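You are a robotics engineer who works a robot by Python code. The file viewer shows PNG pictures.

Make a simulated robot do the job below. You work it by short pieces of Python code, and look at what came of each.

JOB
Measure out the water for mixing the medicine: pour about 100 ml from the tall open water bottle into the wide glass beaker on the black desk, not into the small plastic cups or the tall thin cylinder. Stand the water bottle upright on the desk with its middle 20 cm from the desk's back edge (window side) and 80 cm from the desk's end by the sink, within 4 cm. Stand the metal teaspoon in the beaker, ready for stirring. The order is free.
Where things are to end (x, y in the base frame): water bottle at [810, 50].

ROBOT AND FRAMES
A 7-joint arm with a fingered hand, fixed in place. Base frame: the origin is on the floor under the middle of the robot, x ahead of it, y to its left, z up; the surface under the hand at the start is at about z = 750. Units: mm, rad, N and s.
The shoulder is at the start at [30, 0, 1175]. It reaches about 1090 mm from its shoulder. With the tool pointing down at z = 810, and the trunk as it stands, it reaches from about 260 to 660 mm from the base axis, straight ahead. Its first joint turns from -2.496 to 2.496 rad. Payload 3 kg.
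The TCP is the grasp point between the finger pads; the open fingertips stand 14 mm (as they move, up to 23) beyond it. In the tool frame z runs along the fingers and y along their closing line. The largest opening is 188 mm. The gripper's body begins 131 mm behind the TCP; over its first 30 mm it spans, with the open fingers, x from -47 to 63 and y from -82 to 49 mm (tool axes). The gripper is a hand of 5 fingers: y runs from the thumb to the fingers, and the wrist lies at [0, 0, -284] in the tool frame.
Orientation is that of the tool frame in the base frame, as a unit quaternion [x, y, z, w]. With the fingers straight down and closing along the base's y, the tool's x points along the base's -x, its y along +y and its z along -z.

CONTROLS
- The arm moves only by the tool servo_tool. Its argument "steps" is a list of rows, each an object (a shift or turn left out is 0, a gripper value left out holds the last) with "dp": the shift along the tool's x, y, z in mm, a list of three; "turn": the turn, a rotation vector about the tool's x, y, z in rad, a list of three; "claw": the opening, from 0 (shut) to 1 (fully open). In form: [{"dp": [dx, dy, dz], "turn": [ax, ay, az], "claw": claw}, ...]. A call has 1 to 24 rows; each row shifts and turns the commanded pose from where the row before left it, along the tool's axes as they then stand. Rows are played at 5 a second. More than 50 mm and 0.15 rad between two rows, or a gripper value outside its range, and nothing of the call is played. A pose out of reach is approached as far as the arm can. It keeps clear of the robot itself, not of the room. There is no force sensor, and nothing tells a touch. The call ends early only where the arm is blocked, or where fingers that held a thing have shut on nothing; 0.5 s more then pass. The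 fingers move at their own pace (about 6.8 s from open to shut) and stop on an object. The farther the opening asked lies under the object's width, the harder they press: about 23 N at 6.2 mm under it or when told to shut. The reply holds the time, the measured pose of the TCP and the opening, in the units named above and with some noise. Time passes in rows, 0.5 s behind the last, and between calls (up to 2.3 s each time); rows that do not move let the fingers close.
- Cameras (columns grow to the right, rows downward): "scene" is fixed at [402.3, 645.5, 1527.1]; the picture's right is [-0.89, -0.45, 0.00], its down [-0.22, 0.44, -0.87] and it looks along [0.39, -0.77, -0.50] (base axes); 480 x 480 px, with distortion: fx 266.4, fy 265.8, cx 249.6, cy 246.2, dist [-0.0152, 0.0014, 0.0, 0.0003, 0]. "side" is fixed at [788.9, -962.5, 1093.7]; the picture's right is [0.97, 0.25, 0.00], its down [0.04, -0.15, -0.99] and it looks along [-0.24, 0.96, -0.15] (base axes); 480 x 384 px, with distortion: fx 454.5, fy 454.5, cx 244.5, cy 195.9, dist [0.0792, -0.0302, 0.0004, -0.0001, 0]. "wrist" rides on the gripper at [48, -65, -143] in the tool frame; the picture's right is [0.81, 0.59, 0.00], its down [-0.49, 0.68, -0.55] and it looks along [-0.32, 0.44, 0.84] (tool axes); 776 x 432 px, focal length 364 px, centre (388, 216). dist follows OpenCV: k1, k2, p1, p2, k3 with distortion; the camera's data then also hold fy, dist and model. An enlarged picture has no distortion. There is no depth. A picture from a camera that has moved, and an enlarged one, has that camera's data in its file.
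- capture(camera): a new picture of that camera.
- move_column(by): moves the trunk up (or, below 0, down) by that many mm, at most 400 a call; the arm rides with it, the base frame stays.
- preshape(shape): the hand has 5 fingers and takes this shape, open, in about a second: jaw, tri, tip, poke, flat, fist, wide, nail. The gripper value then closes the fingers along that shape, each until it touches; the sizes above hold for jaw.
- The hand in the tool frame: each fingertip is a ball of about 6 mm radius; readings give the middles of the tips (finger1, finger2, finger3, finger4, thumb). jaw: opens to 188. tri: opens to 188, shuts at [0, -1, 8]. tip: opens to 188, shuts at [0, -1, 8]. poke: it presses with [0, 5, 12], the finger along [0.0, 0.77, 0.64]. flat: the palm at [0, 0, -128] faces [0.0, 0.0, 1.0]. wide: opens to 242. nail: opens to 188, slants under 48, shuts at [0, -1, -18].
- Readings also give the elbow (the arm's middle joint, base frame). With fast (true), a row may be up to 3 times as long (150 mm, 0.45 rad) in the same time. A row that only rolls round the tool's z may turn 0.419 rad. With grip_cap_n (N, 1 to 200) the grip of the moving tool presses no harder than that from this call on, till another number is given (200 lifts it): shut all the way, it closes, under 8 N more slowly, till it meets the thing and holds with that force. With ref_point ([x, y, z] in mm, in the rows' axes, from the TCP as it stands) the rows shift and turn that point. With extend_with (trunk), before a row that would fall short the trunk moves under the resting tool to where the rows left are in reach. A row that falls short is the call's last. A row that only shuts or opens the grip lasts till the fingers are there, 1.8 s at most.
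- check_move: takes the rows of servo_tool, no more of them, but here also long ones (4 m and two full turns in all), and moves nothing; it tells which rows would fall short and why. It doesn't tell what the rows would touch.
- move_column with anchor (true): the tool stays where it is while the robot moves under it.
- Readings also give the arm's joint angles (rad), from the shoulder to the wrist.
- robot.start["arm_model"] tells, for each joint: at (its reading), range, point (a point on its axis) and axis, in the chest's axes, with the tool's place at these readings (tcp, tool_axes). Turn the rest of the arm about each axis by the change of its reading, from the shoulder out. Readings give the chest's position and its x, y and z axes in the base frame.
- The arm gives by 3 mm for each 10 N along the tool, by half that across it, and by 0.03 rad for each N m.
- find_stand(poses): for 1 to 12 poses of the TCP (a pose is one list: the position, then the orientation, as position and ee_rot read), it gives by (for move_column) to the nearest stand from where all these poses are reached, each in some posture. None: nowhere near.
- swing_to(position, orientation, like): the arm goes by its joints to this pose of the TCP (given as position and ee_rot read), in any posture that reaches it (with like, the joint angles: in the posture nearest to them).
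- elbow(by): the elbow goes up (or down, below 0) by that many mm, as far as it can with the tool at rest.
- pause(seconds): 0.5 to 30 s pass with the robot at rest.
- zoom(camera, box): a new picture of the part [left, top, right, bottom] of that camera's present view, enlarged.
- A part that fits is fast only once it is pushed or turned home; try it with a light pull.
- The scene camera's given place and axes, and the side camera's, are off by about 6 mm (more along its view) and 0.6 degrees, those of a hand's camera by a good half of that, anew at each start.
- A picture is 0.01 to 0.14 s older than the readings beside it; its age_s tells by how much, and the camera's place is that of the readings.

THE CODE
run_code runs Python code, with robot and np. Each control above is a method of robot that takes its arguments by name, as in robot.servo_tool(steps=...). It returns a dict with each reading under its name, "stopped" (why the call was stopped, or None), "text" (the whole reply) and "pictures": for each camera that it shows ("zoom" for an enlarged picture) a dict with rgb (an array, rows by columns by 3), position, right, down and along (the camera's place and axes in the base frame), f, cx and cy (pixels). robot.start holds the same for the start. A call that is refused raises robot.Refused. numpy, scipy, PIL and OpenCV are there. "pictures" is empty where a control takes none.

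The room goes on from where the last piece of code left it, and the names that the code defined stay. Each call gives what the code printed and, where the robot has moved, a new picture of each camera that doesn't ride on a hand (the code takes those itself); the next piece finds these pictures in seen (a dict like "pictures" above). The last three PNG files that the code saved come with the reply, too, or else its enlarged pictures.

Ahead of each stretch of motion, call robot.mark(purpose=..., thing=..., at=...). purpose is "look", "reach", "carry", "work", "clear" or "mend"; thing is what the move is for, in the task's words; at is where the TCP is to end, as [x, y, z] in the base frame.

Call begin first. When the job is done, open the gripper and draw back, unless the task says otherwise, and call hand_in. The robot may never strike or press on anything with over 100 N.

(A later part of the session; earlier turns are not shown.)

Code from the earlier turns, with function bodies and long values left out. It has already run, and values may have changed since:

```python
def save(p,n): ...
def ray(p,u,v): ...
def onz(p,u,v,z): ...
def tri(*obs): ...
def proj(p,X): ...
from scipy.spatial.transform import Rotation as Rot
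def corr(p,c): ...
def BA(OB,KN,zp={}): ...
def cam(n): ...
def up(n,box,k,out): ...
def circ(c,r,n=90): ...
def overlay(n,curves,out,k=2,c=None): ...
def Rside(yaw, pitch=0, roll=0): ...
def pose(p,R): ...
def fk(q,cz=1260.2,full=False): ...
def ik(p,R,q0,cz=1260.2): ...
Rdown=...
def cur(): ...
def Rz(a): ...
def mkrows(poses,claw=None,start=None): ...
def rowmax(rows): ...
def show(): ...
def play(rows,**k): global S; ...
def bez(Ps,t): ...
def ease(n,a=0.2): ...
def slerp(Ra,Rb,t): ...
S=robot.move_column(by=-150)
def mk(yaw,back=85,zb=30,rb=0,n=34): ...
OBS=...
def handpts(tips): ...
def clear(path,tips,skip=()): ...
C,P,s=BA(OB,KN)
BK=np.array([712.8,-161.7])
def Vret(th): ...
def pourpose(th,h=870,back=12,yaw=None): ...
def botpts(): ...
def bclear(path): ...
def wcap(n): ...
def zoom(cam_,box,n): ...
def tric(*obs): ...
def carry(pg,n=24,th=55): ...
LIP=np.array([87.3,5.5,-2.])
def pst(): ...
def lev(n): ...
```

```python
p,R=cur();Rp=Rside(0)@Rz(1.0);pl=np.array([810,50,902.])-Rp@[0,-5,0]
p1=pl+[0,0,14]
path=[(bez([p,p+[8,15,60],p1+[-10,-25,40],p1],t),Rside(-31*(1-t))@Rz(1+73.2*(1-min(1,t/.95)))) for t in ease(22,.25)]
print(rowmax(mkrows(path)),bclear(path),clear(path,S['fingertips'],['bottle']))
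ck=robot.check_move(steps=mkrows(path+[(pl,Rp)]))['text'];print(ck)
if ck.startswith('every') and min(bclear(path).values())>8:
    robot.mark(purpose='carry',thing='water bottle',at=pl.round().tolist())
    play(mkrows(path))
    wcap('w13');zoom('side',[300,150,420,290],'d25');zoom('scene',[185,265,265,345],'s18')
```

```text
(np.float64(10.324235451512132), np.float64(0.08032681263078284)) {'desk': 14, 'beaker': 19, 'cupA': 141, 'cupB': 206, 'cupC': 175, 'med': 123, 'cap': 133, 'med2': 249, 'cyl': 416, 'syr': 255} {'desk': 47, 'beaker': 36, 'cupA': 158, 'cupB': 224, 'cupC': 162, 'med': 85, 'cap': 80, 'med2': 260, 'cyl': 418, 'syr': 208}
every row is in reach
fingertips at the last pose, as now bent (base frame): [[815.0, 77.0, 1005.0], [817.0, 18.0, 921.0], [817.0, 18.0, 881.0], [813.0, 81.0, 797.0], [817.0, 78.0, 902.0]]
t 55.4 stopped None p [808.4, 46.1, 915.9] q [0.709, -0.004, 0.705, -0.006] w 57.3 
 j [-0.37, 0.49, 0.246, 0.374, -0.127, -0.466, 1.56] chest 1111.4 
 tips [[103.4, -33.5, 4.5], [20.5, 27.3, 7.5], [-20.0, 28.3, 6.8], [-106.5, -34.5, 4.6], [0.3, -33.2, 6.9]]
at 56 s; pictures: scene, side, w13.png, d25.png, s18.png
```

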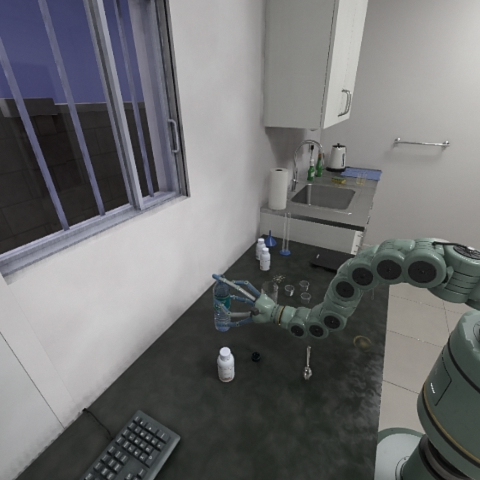

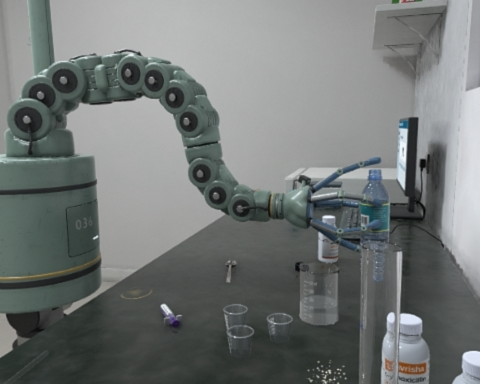

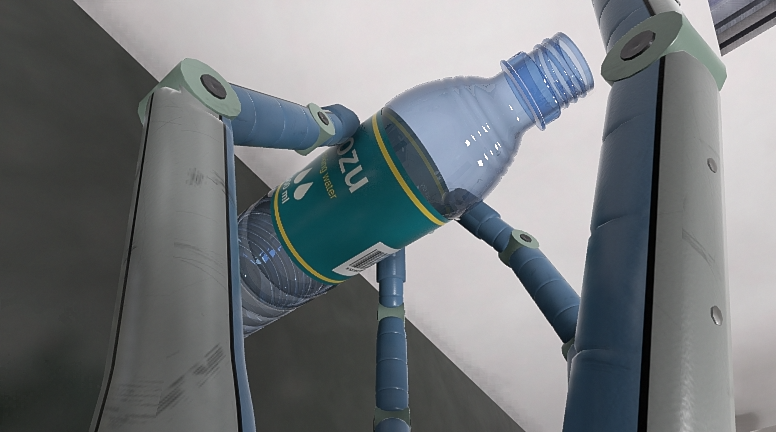

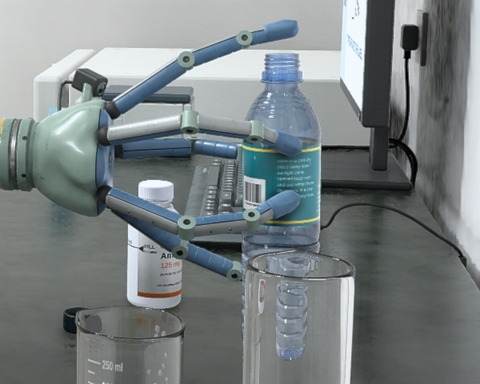

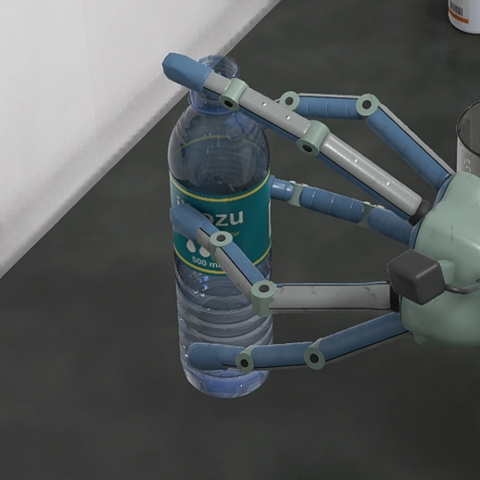

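```python
p,R=cur();pt=pl+[0,0,-1.0]
play(mkrows([(p+(pt-p)*t,slerp(R,Rp,t)) for t in (.25,.55,.78,.92,1)]))
wcap('w14')
robot.mark(purpose='clear',thing='water bottle',at=[715,42,925])
play([{'claw':0.5},{}])
wcap('w15');zoom('scene',[185,265,265,345],'s19')
```

```text
t 57.0 stopped None p [811.9, 44.2, 901.4] q [0.706, -0.006, 0.708, -0.008] w 57.3 
 j [-0.379, 0.511, 0.241, 0.356, -0.108, -0.464, 1.592] chest 1111.4 
 tips [[103.4, -33.5, 4.5], [20.5, 27.3, 7.5], [-20.0, 28.3, 6.8], [-105.2, -33.5, 3.8], [0.3, -33.2, 6.9]]
t 58.7 stopped None p [811.7, 44.2, 899.6] q [0.707, -0.005, 0.707, -0.008] w 94.2 
 j [-0.379, 0.511, 0.241, 0.356, -0.108, -0.464, 1.592] chest 1111.4 
 tips [[138.0, -45.3, -18.2], [30.7, 42.7, 7.7], [-32.1, 42.6, 6.8], [-137.8, -45.1, -17.8], [0.5, -53.2, 7.3]]
at 59 s; pictures: scene, side, w14.png, w15.png, s19.png
```

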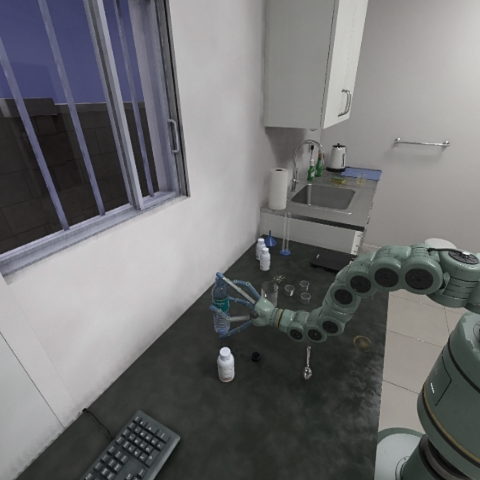

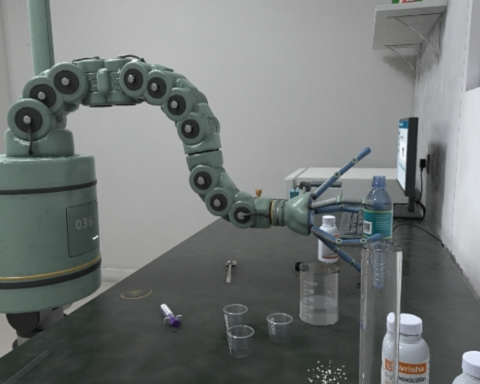

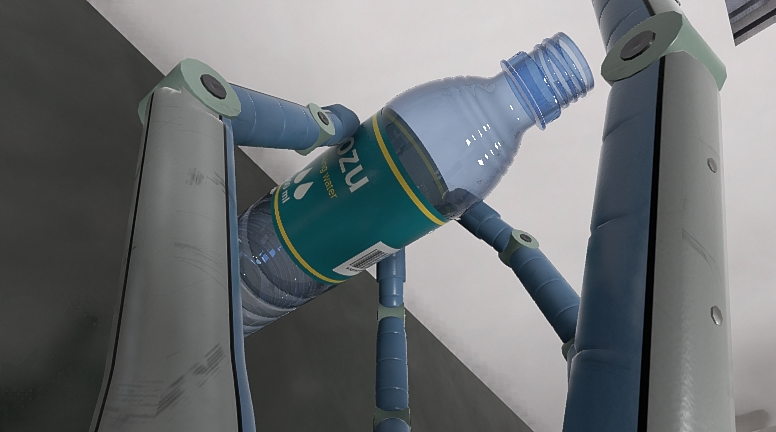

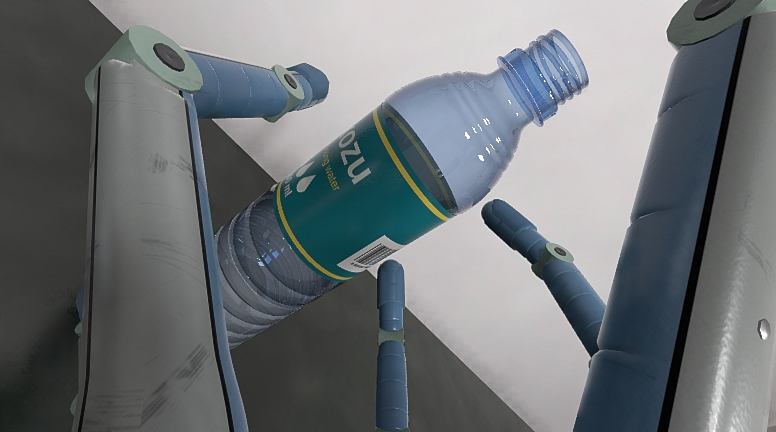

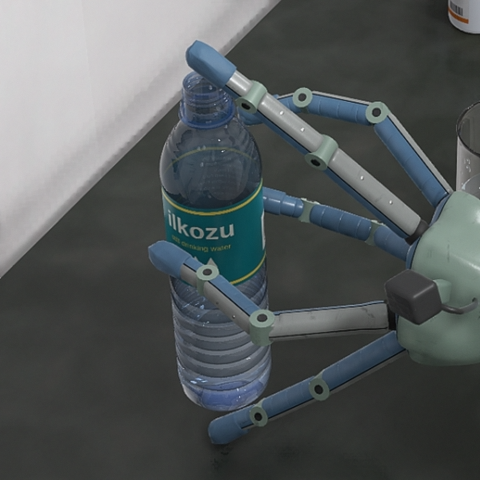

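```python
p,R=cur()
path=[(bez([p,p+[-60,0,6],[700,35,935]],t),slerp(R,Rside(0,15),t**2)) for t in ease(7,.3)]
OBS['bottle']=(812,49,30,989)
print(rowmax(mkrows(path)),clear(path,S['fingertips']))
ck=robot.check_move(steps=mkrows(path))['text'];print(ck)
if ck.startswith('every'):
    play(mkrows(path))
    robot.mark(purpose='reach',thing='metal teaspoon',at=[495,2,755])
    S=robot.preshape(shape='nail');show()
    wcap('w16');zoom('scene',[190,255,310,375],'s20');zoom('side',[240,130,420,300],'d26')
```

```text
(np.float64(21.43097352966061), np.float64(0.07013957906571741)) {'desk': 12, 'bottle': 17, 'beaker': 116, 'cupA': 244, 'cupB': 305, 'cupC': 238, 'med': 76, 'cap': 34, 'med2': 387, 'cyl': 559, 'syr': 214}
every row is in reach
fingertips at the last pose, as now bent (base frame): [[718.0, 80.0, 1074.0], [714.0, -8.0, 964.0], [698.0, -8.0, 903.0], [647.0, 81.0, 807.0], [707.0, 88.0, 934.0]]
t 60.6 stopped None p [698.2, 35.0, 935.9] q [0.792, -0.002, 0.61, 0.003] w 94.2 
 j [-0.175, 0.337, 0.257, 0.565, -0.18, -0.482, 1.264] chest 1111.4 
 tips [[138.0, -45.3, -18.2], [30.7, 42.7, 7.7], [-32.1, 42.6, 6.8], [-137.8, -45.1, -17.8], [0.5, -53.2, 7.3]]
t 61.5 stopped None p [698.0, 35.5, 935.7] q [0.792, -0.001, 0.61, 0.003] w 177.0 
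 j [-0.173, 0.337, 0.257, 0.565, -0.183, -0.482, 1.264] chest 1111.4 
 tips [[138.0, -45.3, -18.2], [58.9, 80.9, 7.4], [-58.8, 80.6, 7.8], [-137.8, -45.1, -17.8], [0.1, -98.7, 7.5]]
at 62 s; pictures: scene, side, w16.png, s20.png, d26.png
```

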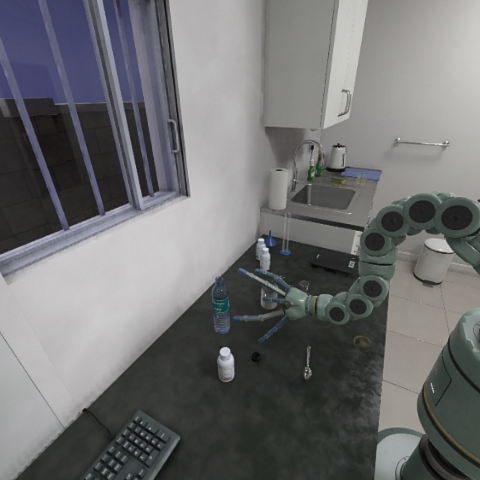

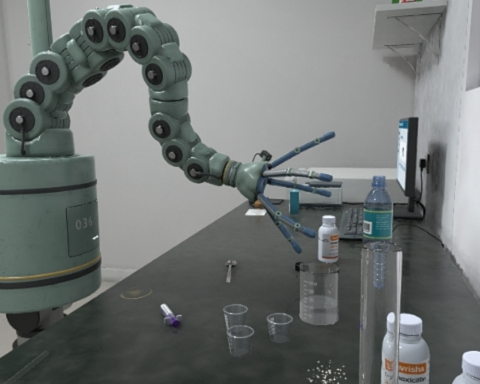

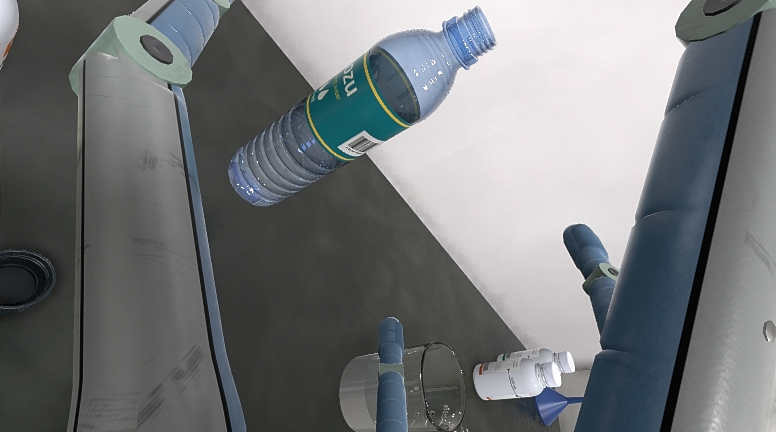

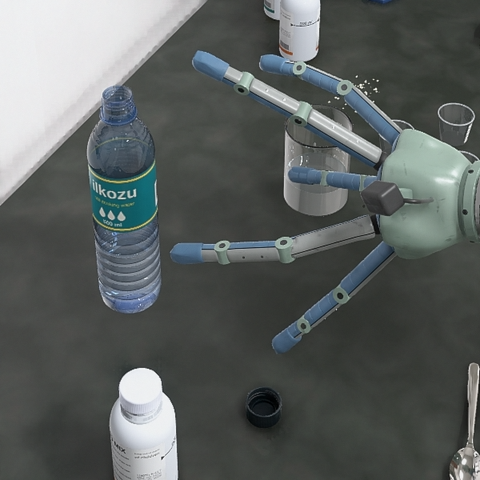

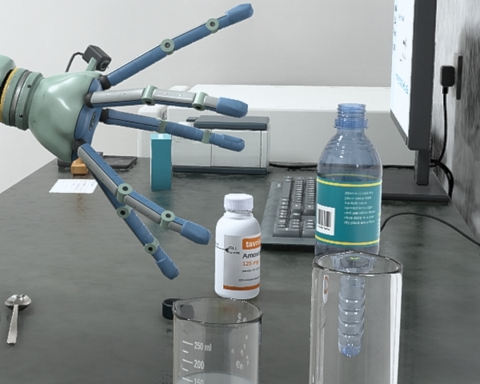

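```python
print('bottle',tric(('w16',487,25),('s20',117,94),('d26',351,105)))
p,R=cur();p1=np.array([494,3,805.])
path=[(bez([p,[640,25,945],[520,5,900],p1],t),Rside(0,15+75*t)@Rz(-103*t)) for t in ease(24,.15)]
print(rowmax(mkrows(path)),clear(path,S['fingertips']))
ck=robot.check_move(steps=mkrows(path))['text'];print(ck)
if ck.startswith('every') and min(clear(path,S['fingertips']).values())>25:
    play(mkrows(path,0.125))
    wcap('w17');zoom('scene',[260,290,360,390],'s21');zoom('side',[170,180,300,290],'d27')
```

```text
bottle (array([816.099,  47.306, 988.685]), [0.4, 0.3, 0.2])
(np.float64(13.376010293343072), np.float64(0.10390396169039824)) {'desk': 45, 'bottle': 101, 'beaker': 89, 'cupA': 199, 'cupB': 205, 'cupC': 126, 'med': 73, 'cap': 39, 'med2': 367, 'cyl': 519, 'syr': 65}
every row is in reach
fingertips at the last pose, as now bent (base frame): [[421.0, 127.0, 824.0], [561.0, 79.0, 798.0], [588.0, -36.0, 797.0], [483.0, -142.0, 823.0], [398.0, -20.0, 797.0]]
t 66.9 stopped None p [495.5, 3.8, 804.6] q [0.623, 0.782, 0.004, -0.002] w 22.5 
 j [-0.236, 0.297, 0.276, 0.4, -0.557, 0.218, 0.024] chest 1111.4 
 tips [[135.2, -43.8, -15.1], [9.9, 13.7, -18.0], [-10.1, 14.2, -18.2], [-137.8, -45.1, -17.8], [0.4, -18.0, -17.3]]
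at 67 s; pictures: scene, side, w17.png, s21.png, d27.png
```

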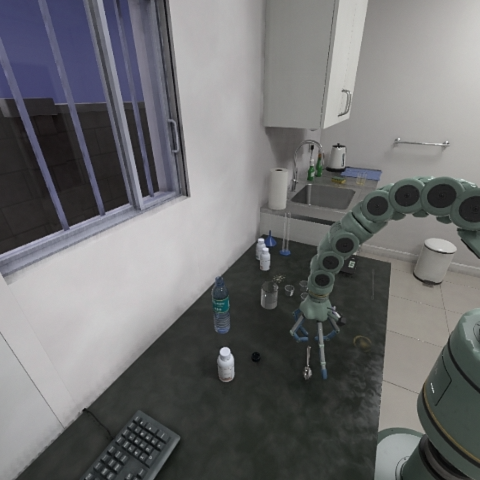

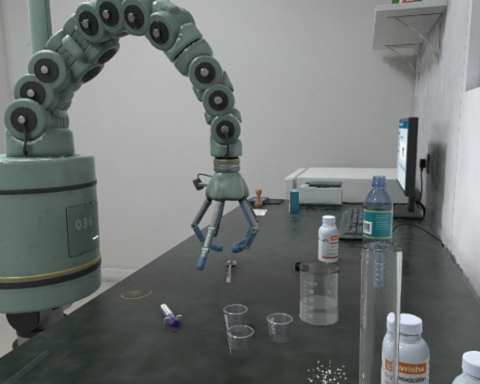

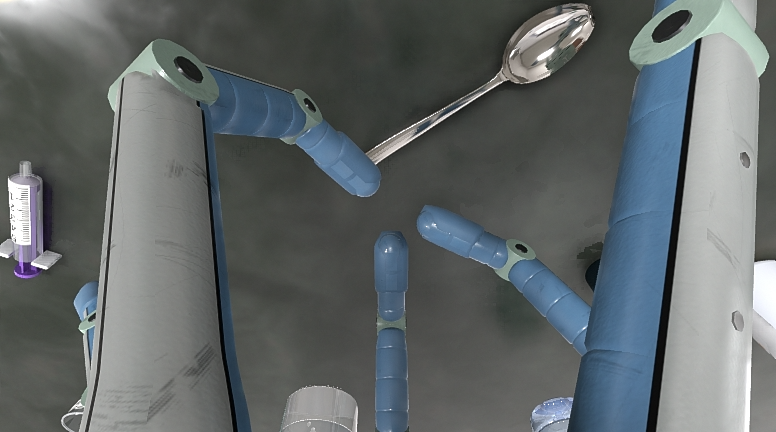

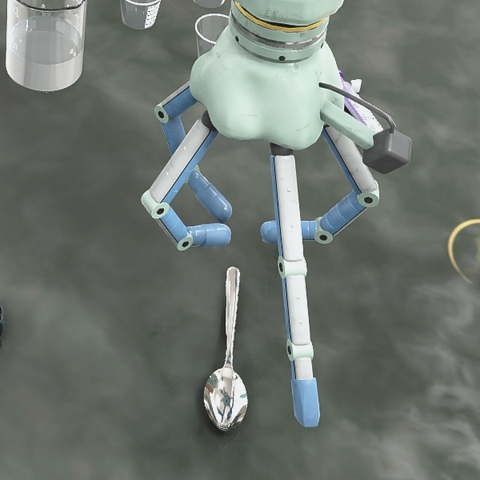

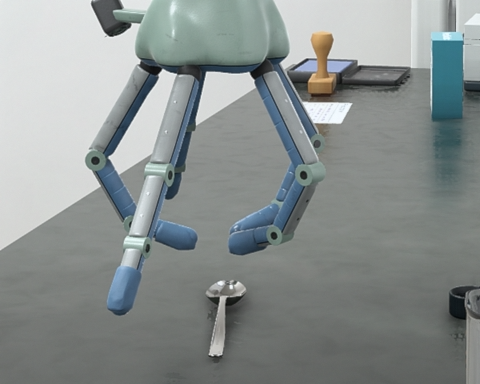

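```python
zoom('wrist',[320,0,640,280],'w18');zoom('side',[205,232,255,288],'d28');zoom('scene',[295,325,335,365],'s22')
p,R=cur();tp=p+np.array(S['fingertips'])@R.T;print(tp)
sp=np.array([P['hend'],P['neck'],P['btip']])
print((sp-p)@R)
overlay('w18',[tp,sp],'o1.png');overlay('d28',[tp,sp],'o2.png');overlay('s22',[tp,sp],'o3.png')
print(proj(cam('w18'),sp),proj(cam('w18'),tp),proj(cam('d28'),tp),proj(cam('s22'),tp))
```

```text
[[ 422.565  125.657  820.632]
 [ 506.608   16.353  822.731]
 [ 511.564   -3.03   822.771]
 [ 482.303 -140.744  821.111]
 [ 477.834    0.016  821.835]]
[[-26.551  -1.056  50.755]
 [ 66.851  -1.122  41.766]
 [113.245  -1.751  43.952]]
[[194.664 268.342]
 [422.897 123.071]
 [564.387  21.581]] [[ 789.062 -287.081]
 [ 315.036  350.129]
 [ 255.946  386.247]
 [-192.571  456.188]
 [ 215.28   283.385]] [[137.231  23.195]
 [275.009 106.252]
 [273.525 122.274]
 [ 44.319 247.401]
 [177.447 116.449]] [[ 344.275  627.576]
 [ 134.28   173.092]
 [ 136.646  117.97 ]
 [ 351.017 -151.906]
 [ 251.13   170.814]]
at 67 s; pictures: o1.png, o2.png, o3.png
```

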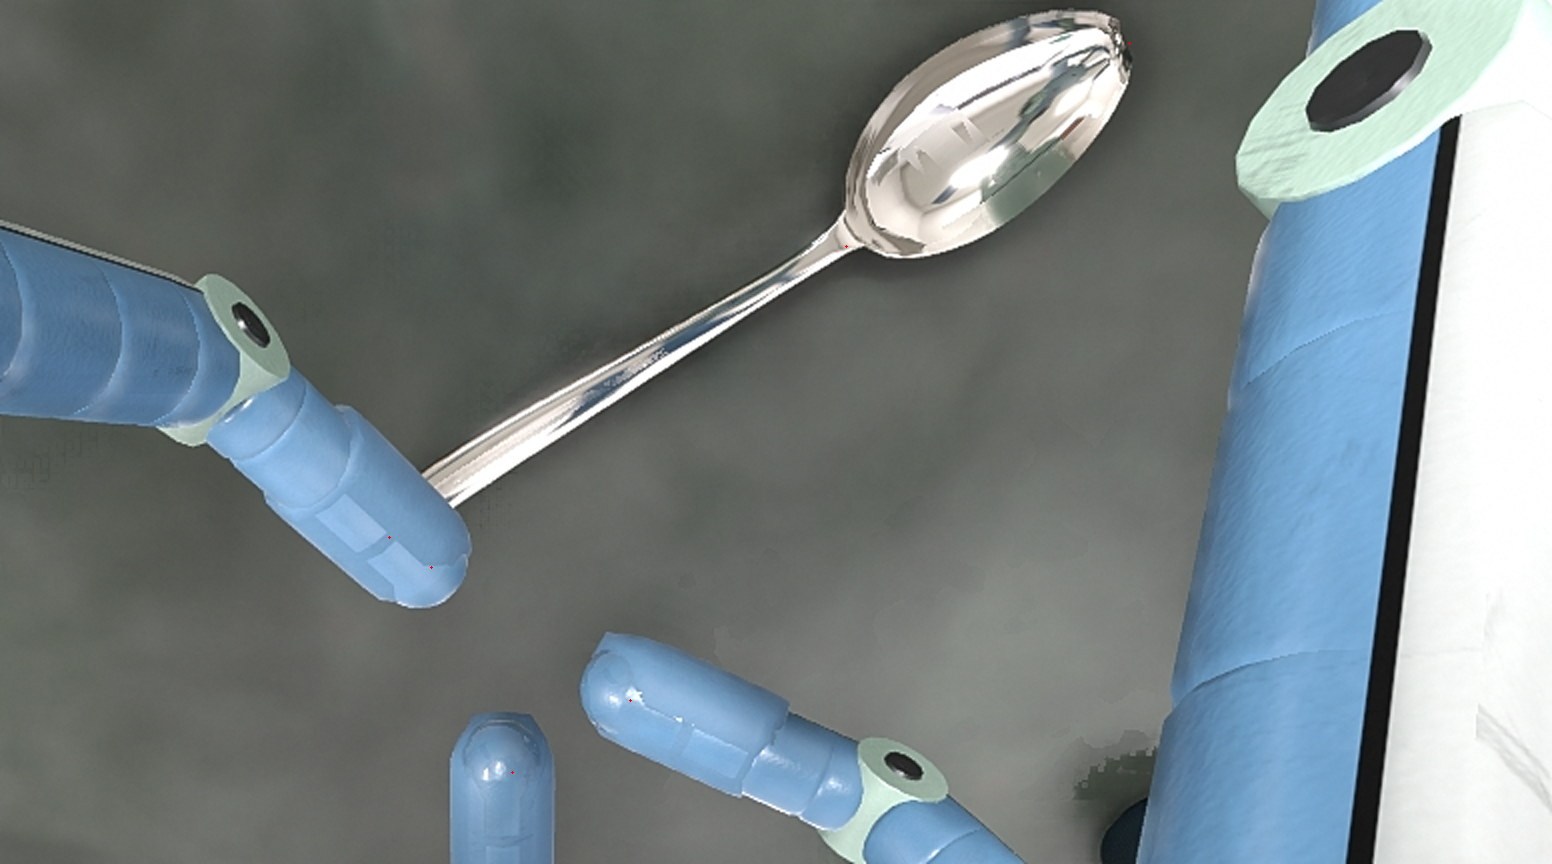

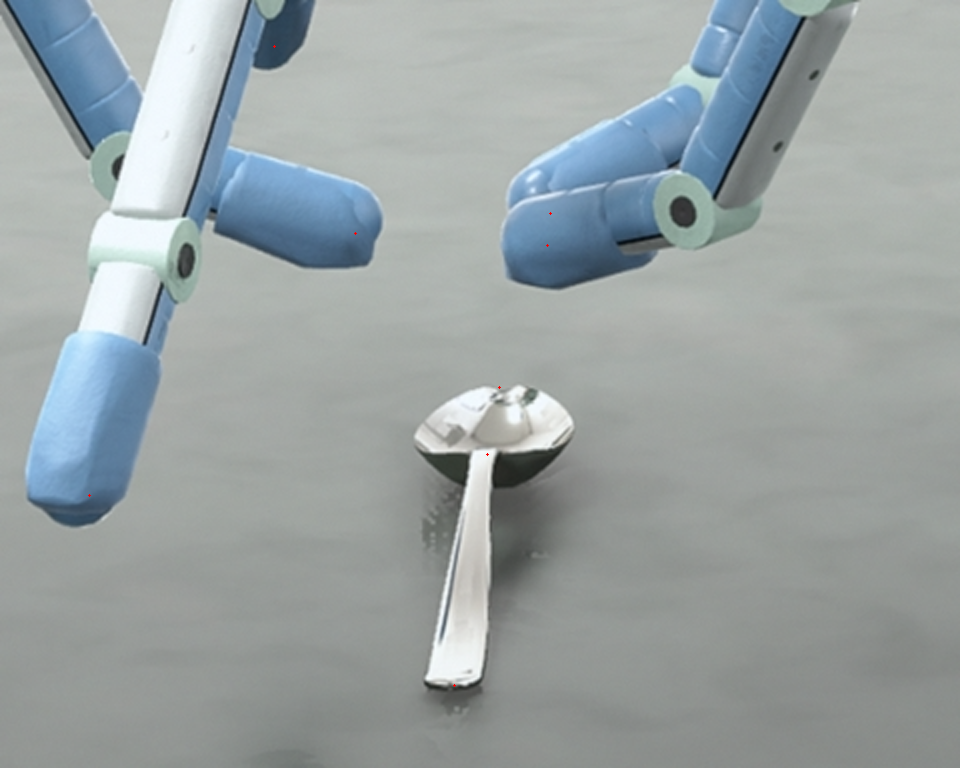

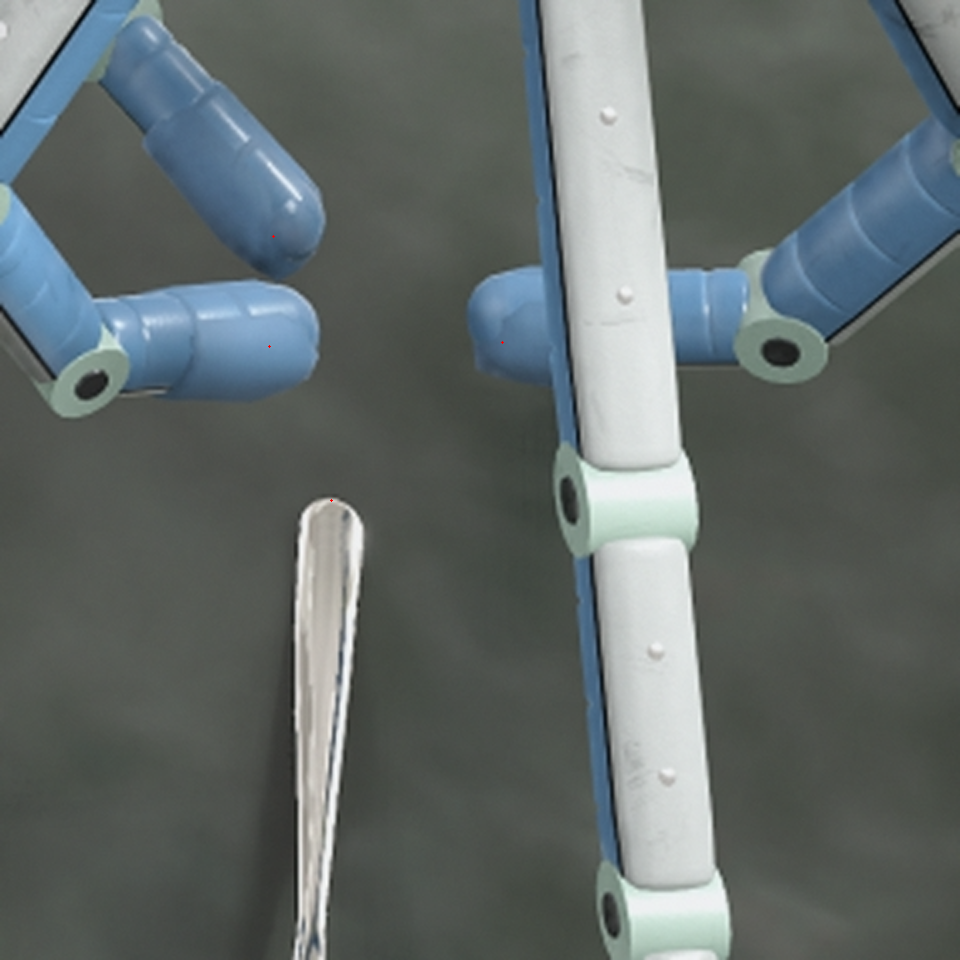

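```python
dv=P['btip']-P['hend'];dv[2]=0;dv/=np.linalg.norm(dv);ang=np.degrees(np.arctan2(dv[1],dv[0]))
Rs=Rdown(ang);ps=P['hend']+18.5*dv+1.3*Rs[:,1];ps[2]=744;print(ps,ang)
robot.mark(purpose='reach',thing='metal teaspoon',at=[round(ps[0]),round(ps[1]),739])
p,R=cur()
play(mkrows([(p+(ps-p)*np.array([min(1,1.4*t)]*2+[t]),slerp(R,Rs,min(1,1.4*t))) for t in ease(7,.35)]))
zoom('wrist',[320,20,660,280],'w19');zoom('side',[205,250,260,300],'d29');zoom('scene',[288,325,343,390],'s23')
```

```text
[497.537  -3.563 744.   ] 103.20933697009032
t 68.7 stopped None p [497.4, -5.6, 745.7] q [0.621, 0.784, -0.002, -0.001] w 22.5 
 j [-0.258, 0.353, 0.29, 0.38, -0.539, 0.187, -0.023] chest 1111.4 
 tips [[135.2, -43.8, -15.1], [9.9, 13.7, -18.0], [-10.1, 14.2, -18.2], [-137.8, -45.1, -17.8], [0.4, -18.0, -17.3]]
at 69 s; pictures: scene, side, w19.png, d29.png, s23.png
```

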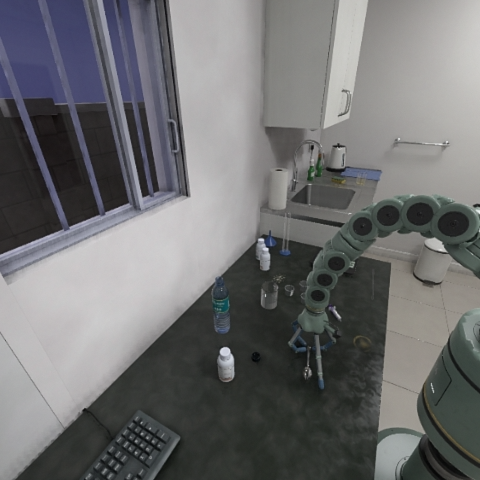

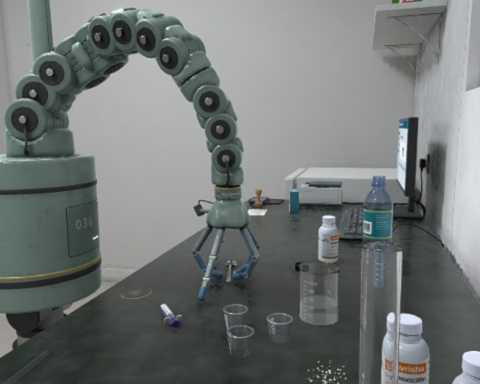

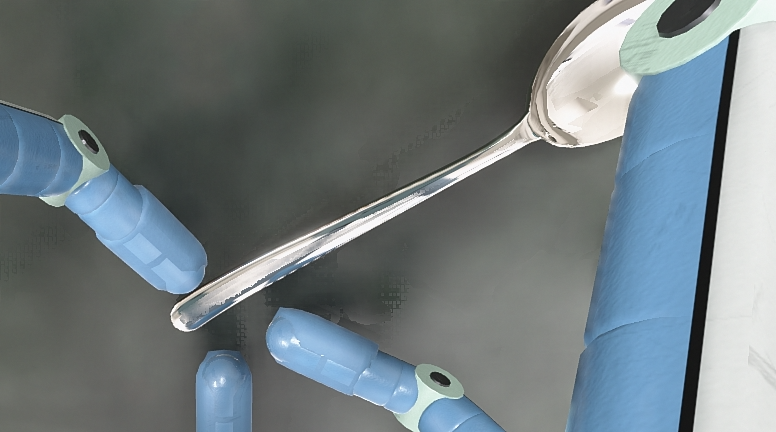

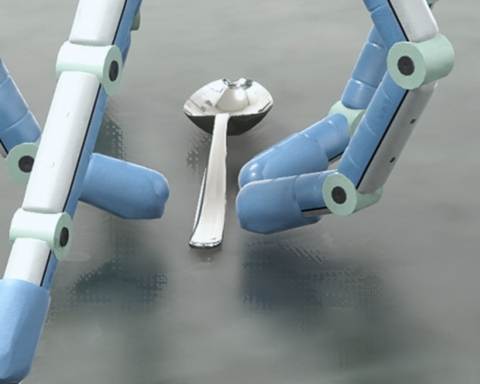

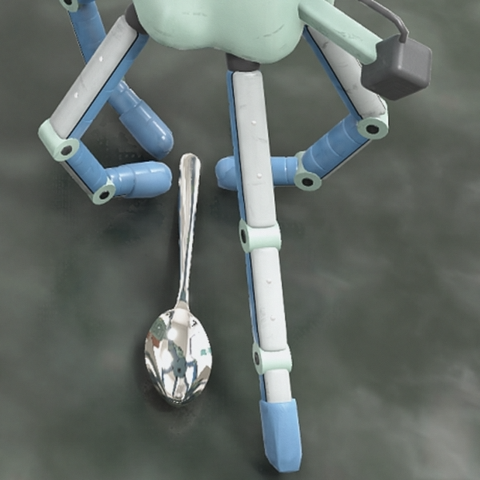

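```python
play([{'dp':[1.2,0.3,3.5]},{'dp':[0.5,0,2.3]},{'dp':[0,0,1.3]}])
zoom('side',[205,250,260,300],'d30')
if S['position'][2]<741:
    play([{'claw':0},{}],grip_cap_n=5)
zoom('wrist',[320,20,660,280],'w20');zoom('side',[205,250,260,300],'d31')
```

```text
t 69.7 stopped None p [497.9, -2.4, 739.3] q [0.621, 0.784, -0.002, -0.003] w 22.9 
 j [-0.271, 0.36, 0.297, 0.377, -0.527, 0.185, -0.037] chest 1111.4 
 tips [[136.1, -44.0, -15.8], [9.9, 13.7, -18.0], [-10.1, 14.2, -18.2], [-137.8, -45.1, -17.8], [0.4, -18.0, -17.3]]
t 71.4 stopped None p [495.8, -2.2, 740.7] q [0.621, 0.783, -0.005, -0.004] w 5.7 
 j [-0.274, 0.36, 0.295, 0.375, -0.524, 0.19, -0.035] chest 1111.0 
 tips [[132.8, -42.8, -12.7], [4.5, 6.2, -17.2], [-4.9, 7.5, -17.7], [-133.0, -42.8, -13.6], [0.1, -10.3, -18.3]]
at 71 s; pictures: scene, side, d30.png, w20.png, d31.png
```

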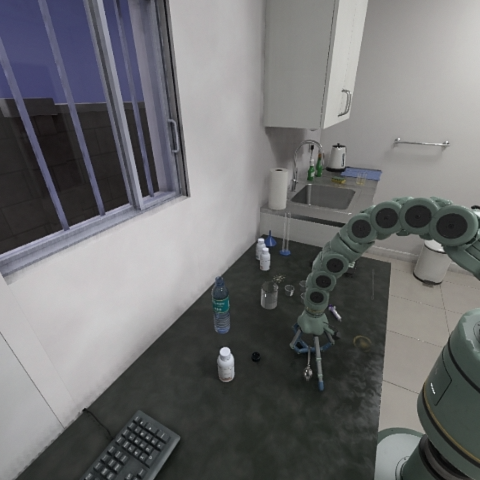

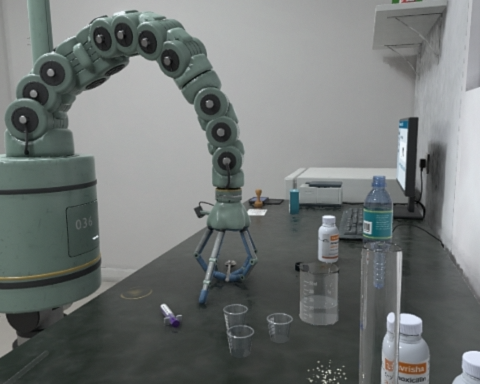

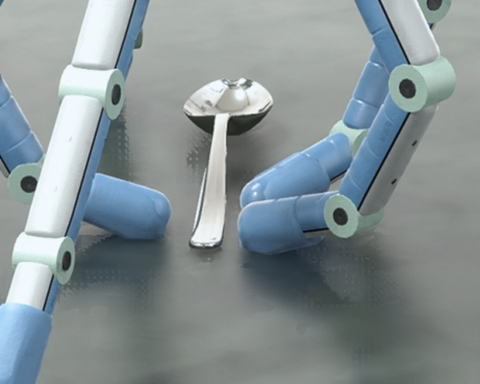

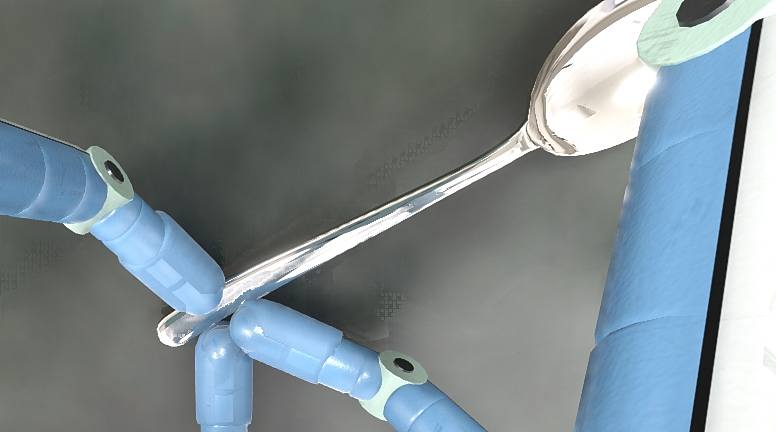

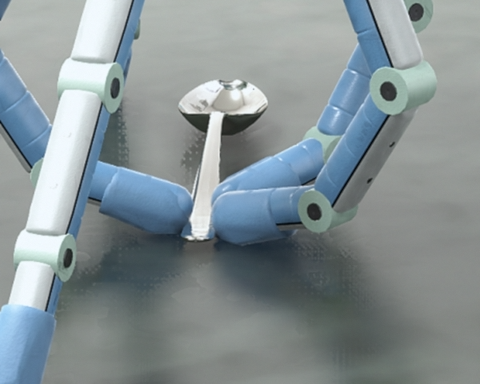

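```python
robot.mark(purpose='carry',thing='metal teaspoon',at=[725,-160,880])
play([{'dp':[0,0,-4]}]+[{'dp':[0,0,-8]}]*4)
zoom('wrist',[320,20,660,280],'w21');zoom('side',[200,235,265,295],'d32');zoom('scene',[283,315,348,390],'s24')
```

```text
t 72.9 stopped None p [496.6, -2.6, 773.8] q [0.62, 0.785, -0.003, -0.001] w 5.2 
 j [-0.237, 0.326, 0.272, 0.391, -0.543, 0.201, 0.002] chest 1110.9 
 tips [[114.8, -37.5, -0.8], [4.5, 6.2, -17.2], [-4.9, 7.5, -17.7], [-115.8, -37.6, 1.0], [0.7, -9.9, -18.4]]
at 73 s; pictures: scene, side, w21.png, d32.png, s24.png
```

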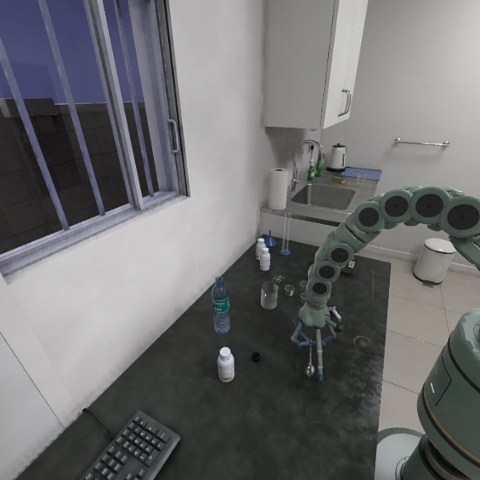

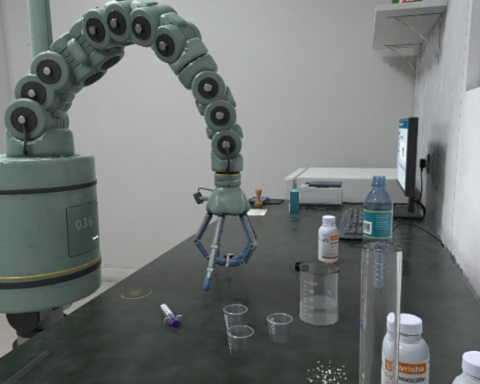

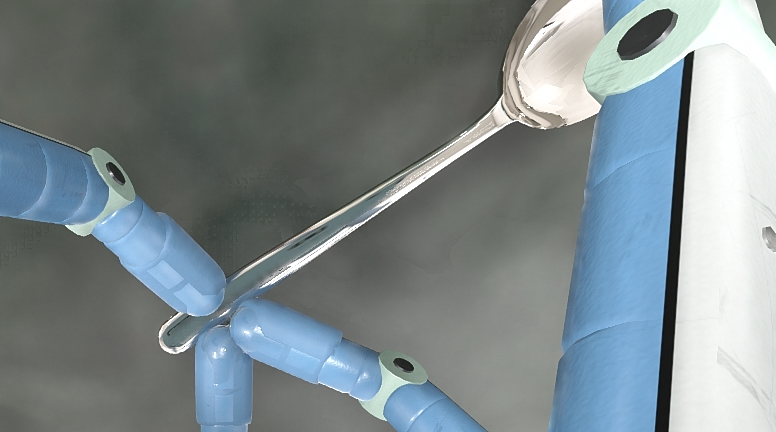

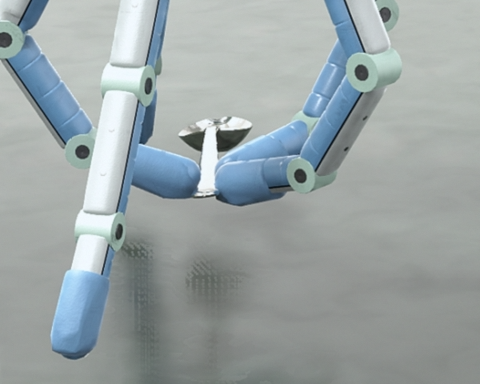

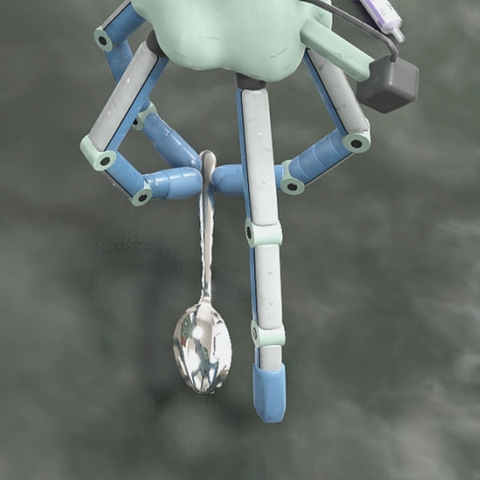

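```python
p,R=cur()
for n,o in {'hend':[('w21',163,345),('d32',205,196),('s24',208,151)],'neck':[('w21',507,110),('d32',211,126),('s24',206,302)],'tip':[('d32',220,117),('s24',201,395)],'eL':[('d32',178,132),('s24',232,350)],'eR':[('d32',252,124),('s24',173,346)]}.items():
    m,e=tric(*o);print(n,R.T@(m-p),e)
def onplane(n,u,v,p,R,angd):
    o,d=ray(cam(n),u,v);o=R.T@(o-p);d=R.T@d;a=np.radians(angd);nn=np.array([-np.sin(a),np.cos(a),0]);X=o-d*(o@nn)/(d@nn);return X.round(1),round(np.hypot(*X[:2]),1)
pa,Ra=np.array([684.9,-10.9,928.6]),Rot.from_quat([0.691,0.15,0.691,-0.149]).as_matrix()
for uv in [(98,128),(160,80),(209,57),(243,48)]:print('f1',onplane('d13',*uv,pa,Ra,-18))
pa,Ra=np.array([495.5,3.8,804.6]),Rot.from_quat([0.623,0.782,0.004,-0.002]).as_matrix()
for uv in [(150,68),(95,160),(133,226),(189,240)]:print('th',onplane('d27',*uv,pa,Ra,-90))
wcap('w22');zoom('scene',[295,350,335,390],'s25');zoom('side',[215,243,247,270],'d33')
```

```text
hend [-18.555  -3.316 -16.753] [1.6, 0.7, 1.1]
neck [ 75.226  -6.275 -14.742] [1.3, 0.7, 0.9]
tip [120.73   -5.324  -6.03 ] [0.4, 0.4]
eL [ 93.888 -19.58   -7.529] [0.1, 0.1]
eR [99.534  8.78  -9.217] [0.2, 0.2]
f1 (array([  41.2,  -13.4, -130.1]), np.float64(43.3))
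f1 (array([ 80.1, -26. , -72.4]), np.float64(84.2))
f1 (array([ 98.9, -32.1, -26.5]), np.float64(104.0))
f1 (array([106.1, -34.5,   5.4]), np.float64(111.6))
th (array([   0. ,  -41.6, -131.2]), np.float64(41.6))
th (array([  0. , -78.5, -71.4]), np.float64(78.5))
th (array([  0. , -55.1, -27.5]), np.float64(55.1))
th (array([ -0. , -18.9, -18. ]), np.float64(18.9))
at 73 s; pictures: w22.png, s25.png, d33.png
```

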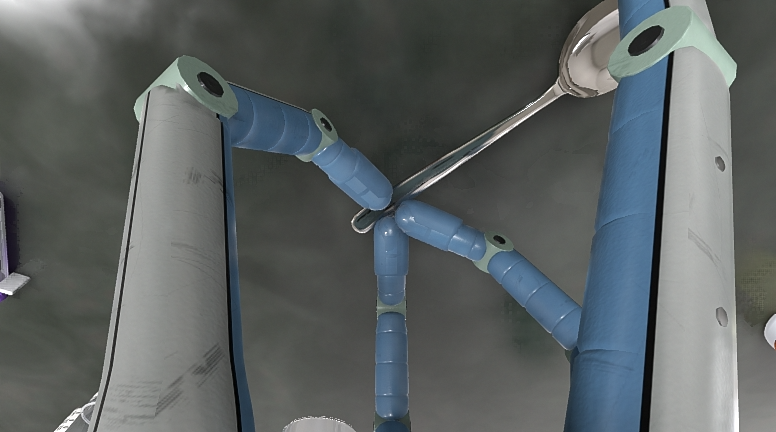

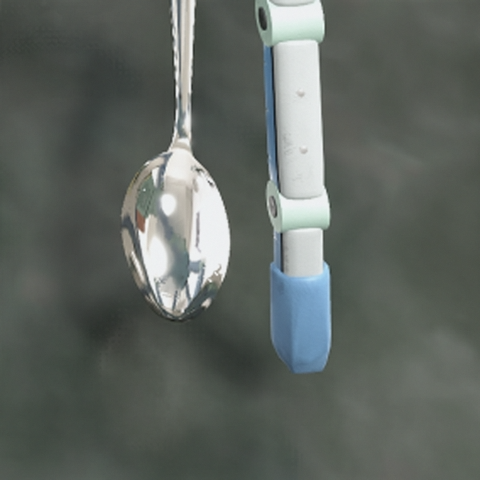

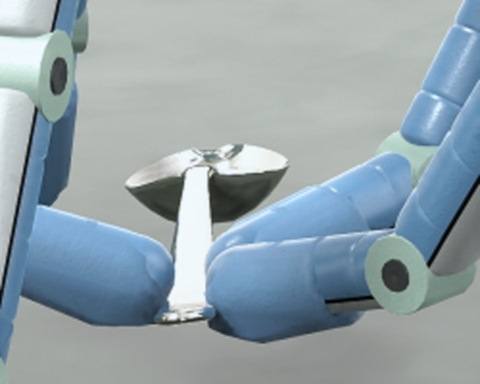

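```python
print('spout',onz(cam('w2'),394,373,843)[:2]-BK)
def chain(angd,rz,rad):
    a=np.radians(angd);out=[]
    for (A,ra),(B,rb) in zip(zip(rz,rad),zip(rz[1:],rad[1:])):
        for t in np.linspace(0,1,12):
            r,z=np.array(A)*(1-t)+np.array(B)*t;out.append([r*np.cos(a),r*np.sin(a),z,ra*(1-t)+rb*t])
    return np.array(out)
rad=[9,10,8.7,7]
F1=chain(-18,[(42,-131),(84,-73),(104,-28),(112,3.5)],rad);F1x=chain(-18,[(42,-131),(89,-78),(121,-43),(145,-17)],rad)
def pinch(r): return np.concatenate([chain(a,[(42,-131),(66+.7*r,-70),(r+36,-28),(r,-18)],[9,10,8.7,6]) for a in (-90,54,126)])
def spoonpts(hend,neck,tip,eL,eR):
    hend,neck,tip,eL,eR=map(np.array,(hend,neck,tip,eL,eR));w=(eR-eL)/np.linalg.norm(eR-eL);u=(tip-neck)/np.linalg.norm(tip-neck);w=w-u*(u@w);n=np.cross(u,w)
    o=[hend+(neck-hend)*t+s*w*(4.5-2*t) for t in np.linspace(0,1,25) for s in (-1,1)]
    o+=[(neck+tip)/2+(tip-neck)/2*np.cos(a)+14.5*w*np.sin(a) for a in np.arange(0,6.28,.2)]+[(neck+tip)/2+n*8]
    return np.c_[np.array(o),np.full(len(o),.5)]
SP=spoonpts([-18.5,-2.5,-16],[75.2,-5.5,-13.5],[120.7,-5.3,-7],[96,-19.6,-8],[97,8.8,-9])
def sd(Pts,p,R):
    W=p+Pts[:,:3]@R.T;rho=np.hypot(*(W[:,:2]-BK).T);return rho,W[:,2],Pts[:,3]
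def c_out(Pts,p,R):
    rho,z,r=sd(Pts,p,R);a,b=rho-34.3,z-844.5;return (np.hypot(np.maximum(a,0),np.maximum(b,0))+np.minimum(np.maximum(a,b),0)-r).min()
def c_in(Pts,p,R):
    rho,z,r=sd(Pts,p,R);return (np.where(z<844.5,31.5-rho,np.hypot(np.maximum(abs(rho-33)-1.5,0),z-844.5))-r).min()
def low(Pts,p,R): rho,z,r=sd(Pts,p,R);return (z-r).min()
def Rsp(yaw,a,phi): return Rside(yaw,a)@Rz(-180-phi)
def rep(p,R): return np.array([c_in(SP,p,R),c_out(F1,p,R),c_out(F1x,p,R),min(c_out(pinch(9),p,R),c_out(pinch(20),p,R)),low(F1x,p,R)-750.5,low(SP,p,R)-753.5])
from scipy.optimize import minimize
SY=-40
for a in [0,15,30,40]:
  for phi in [0,8,15,22]:
    R=Rsp(SY,a,phi);best=None
    for drop in [3,8,14,20]:
        z=753.5+drop-low(SP,np.zeros(3),R)
        f=lambda v:-rep(np.r_[v,z],R)[:5].min()
        s=min([minimize(f,BK-(R@[xx,10,-10])[:2],method='Nelder-Mead',options={'initial_simplex':BK-(R@[xx,10,-10])[:2]+np.array([[0,0],[5,0],[0,5]]),'xatol':.2,'fatol':.05}) for xx in (70,100)],key=lambda s:s.fun)
        print(a,phi,drop,rep(np.r_[s.x,z],R).round(1))
```

```text
spout [-34.931  14.134]
0 0 3 [  1.2   1.1  12.7  -5.1 -17.7   3. ]
0 0 8 [  1.2   1.1  12.7  -1.2 -12.7   8. ]
0 0 14 [ 1.2  1.1 12.7  3.8 -6.7 14. ]
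0 0 20 [ 1.2  1.1 12.7  9.4 -0.7 20. ]
0 8 3 [ -2.8   5.1  19.2  -6.2 -12.    3. ]
0 8 8 [-2.8  5.1 19.2 -3.3 -7.   8. ]
0 8 14 [ 0.   1.3 14.7  1.9 -1.  14. ]
0 8 20 [ 1.5  1.5 17.3  9.2  5.  20. ]
0 15 3 [-3.4  3.8 18.6 -6.4 -6.6  3. ]
0 15 8 [ 0.8  0.7 16.8  0.4 -1.6  8. ]
0 15 14 [ 1.2  1.2 19.7  6.7  4.4 14. ]
0 15 20 [ 1.2  1.2 19.7 10.4 10.4 20. ]
0 22 3 [ 0.9 -0.9 16.6  0.7 -1.   3. ]
0 22 8 [ 0.7  0.7 21.3  6.   4.   8. ]
0 22 14 [ 0.7  0.7 21.3  9.1 10.  14. ]
0 22 20 [ 0.7  0.7 21.3 12.2 16.  20. ]
15 0 3 [  0.3   2.3  18.6  -5.4 -14.5   3. ]
15 0 8 [ 0.3  2.3 18.6 -0.8 -9.5  8. ]
15 0 14 [ 0.3  2.3 18.6  5.2 -3.5 14. ]
15 0 20 [ 1.4  1.4 16.7 11.1  2.5 20. ]
15 8 3 [-3.4  6.2 24.3 -7.  -9.1  3. ]
15 8 8 [-3.4  6.2 24.3 -3.9 -4.1  8. ]
15 8 14 [ 1.4  1.4 19.8  3.4  1.9 14. ]
15 8 20 [ 1.4  1.4 19.8  7.8  7.9 20. ]
15 15 3 [ 0.4  1.7 20.9 -3.8 -3.8  3. ]
15 15 8 [ 0.9  1.  22.   0.9  1.2  8. ]
15 15 14 [ 1.   1.  21.1  4.2  7.2 14. ]
15 15 20 [ 1.   1.  21.1  8.2 13.2 20. ]
15 22 3 [ 0.3  0.3 21.6  0.3  1.6  3. ]
15 22 8 [ 0.3  0.3 21.   2.4  6.6  8. ]
15 22 14 [ 0.3  0.3 21.   5.8 12.6 14. ]
15 22 20 [ 0.3  0.3 21.   9.  18.6 20. ]
30 0 3 [ -2.4   3.8  26.3  -8.2 -10.4   3. ]
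30 0 8 [-2.4  3.8 26.3 -4.5 -5.4  8. ]
30 0 14 [ 1.4  1.4 20.7  1.9  0.6 14. ]
30 0 20 [ 1.4  1.4 19.9  7.7  6.6 20. ]
30 8 3 [ 4.  -3.  20.2 -3.5 -5.5  3. ]
30 8 8 [-0.4 -0.5 14.5 -0.5 -0.5  8. ]
30 8 14 [ 1.3  1.3 19.7  1.5  5.5 14. ]
30 8 20 [ 1.3  1.3 19.7  5.7 11.5 20. ]
30 15 3 [-0.8 -0.8 15.8 -0.7 -0.9  3. ]
30 15 8 [ 0.4  0.3 15.2  0.3  4.1  8. ]
30 15 14 [ 0.7  0.7 18.6  2.4 10.1 14. ]
30 15 20 [ 0.7  0.7 18.6  5.9 16.1 20. ]
30 22 3 [-0.5 -0.5 19.4  1.3  4.   3. ]
30 22 8 [-0.3 -0.3 17.   2.8  9.   8. ]
30 22 14 [-0.3 -0.3 17.   4.7 15.  14. ]
30 22 20 [-0.3 -0.3 17.   7.3 21.  20. ]
40 0 3 [-1.2 -5.1 21.6 -6.2 -7.3  3. ]
40 0 8 [-3.1 -3.2 20.  -3.3 -2.3  8. ]
40 0 14 [-0.3 -0.3 21.  -0.3  3.7 14. ]
40 0 20 [ 1.   0.9 19.9  4.   9.7 20. ]
40 8 3 [-3.1 -3.  20.5 -3.  -2.9  3. ]
40 8 8 [-1.4 -1.5 18.2 -1.5  2.1  8. ]
40 8 14 [ 0.4  0.5 17.2  0.5  8.1 14. ]
40 8 20 [ 0.9  0.9 15.3  4.6 14.1 20. ]
40 15 3 [-4.9 -0.6 21.8 -1.1  1.2  3. ]
40 15 8 [-2.3 -2.3 19.2  1.7  6.2  8. ]
40 15 14 [-0.6 -0.6 15.5  3.2 12.2 14. ]
40 15 20 [ 0.1  0.1 13.   5.6 18.2 20. ]
40 22 3 [-8.7  2.8 22.   1.   5.4  3. ]
40 22 8 [-5.9  0.4 19.3  3.6 10.4  8. ]
40 22 14 [-3.2 -1.7 16.6  6.6 16.4 14. ]
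40 22 20 [-1.2 -1.2 12.5  8.1 22.4 20. ]
at 73 s; pictures: none, as the robot has not moved
```

```python
SY=-38
def final(R,drop,bias=3):
    z=753.5+drop-low(SP,np.zeros(3),R);x0=BK-(R@[90,10,-10])[:2]
    f=lambda v:-(rep(np.r_[v,z],R)[:4]+[bias,-bias,0,-2]).min()
    s=minimize(f,x0,method='Nelder-Mead',options={'initial_simplex':x0+np.array([[0,0],[5,0],[0,5]]),'xatol':.1,'fatol':.02});return np.r_[s.x,z]
Rf=Rsp(SY,15,15);pf=final(Rf,10);print(pf,rep(pf,Rf))
p,R=cur();p1=pf+[0,0,93]
path=[(bez([p,p+[15,0,130],p1+[-90,70,35],p1],t),Rside(SY*t**2,90-75*t**1.2)@Rz(-103.3-91.7*t**1.2)) for t in ease(24,.2)]
cl=[(round(min(low(SP,*a),low(F1,*a))),round(min(c_out(SP,*a),c_out(F1,*a)))) for a in path];print(rowmax(mkrows(path)),cl,clear(path,S['fingertips']))
ck=robot.check_move(steps=mkrows(path[1::2]+[(pf,Rf)]))['text'];print(ck)
if ck.startswith('every') and min(c[1] for c in cl)>=9 and rowmax(mkrows(path))[1]<.15:
    robot.mark(purpose='carry',thing='metal teaspoon',at=pf.round().tolist())
    play(mkrows(path))
    zoom('wrist',[320,0,776,280],'w23');zoom('side',[265,170,385,290],'d34');zoom('scene',[235,235,305,305],'s26')
```

```text
[ 737.088 -160.625  873.73 ] [-2.568  3.431 26.756  2.442  3.167 10.   ]
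(np.float64(19.554725413369756), np.float64(0.11086711593882963)) [(768, 218), (775, 217), (786, 214), (799, 209), (812, 203), (824, 195), (834, 189), (843, 182), (850, 176), (856, 171), (861, 165), (865, 161), (868, 157), (870, 155), (871, 149), (871, 124), (871, 99), (871, 75), (871, 54), (867, 37), (863, 26), (860, 16), (858, 13), (856, 12)] {'desk': 26, 'bottle': 116, 'beaker': 29, 'cupA': 94, 'cupB': 146, 'cupC': 115, 'med': 196, 'cap': 129, 'med2': 245, 'cyl': 391, 'syr': 54}
every row is in reach
fingertips at the last pose, as now bent (base frame): [[677.0, -197.0, 776.0], [726.0, -146.0, 873.0], [730.0, -144.0, 882.0], [759.0, -186.0, 991.0], [719.0, -158.0, 881.0]]
t 76.0 stopped stopped in row 13: the held thing left the tool; the commanded pose is now the measured one p [597.1, -62.1, 940.3] q [0.36, 0.883, 0.06, 0.296] w 0.1 
 j [0.14, 0.178, -0.168, 0.527, -0.703, -0.056, 0.059] chest 1110.6 
 tips [[130.2, -41.7, -10.8], [3.8, 5.4, -18.0], [-3.7, 6.2, -16.8], [-129.8, -42.0, -10.7], [-0.3, -3.9, -19.3]]
at 76 s; pictures: scene, side, w23.png, d34.png, s26.png
```

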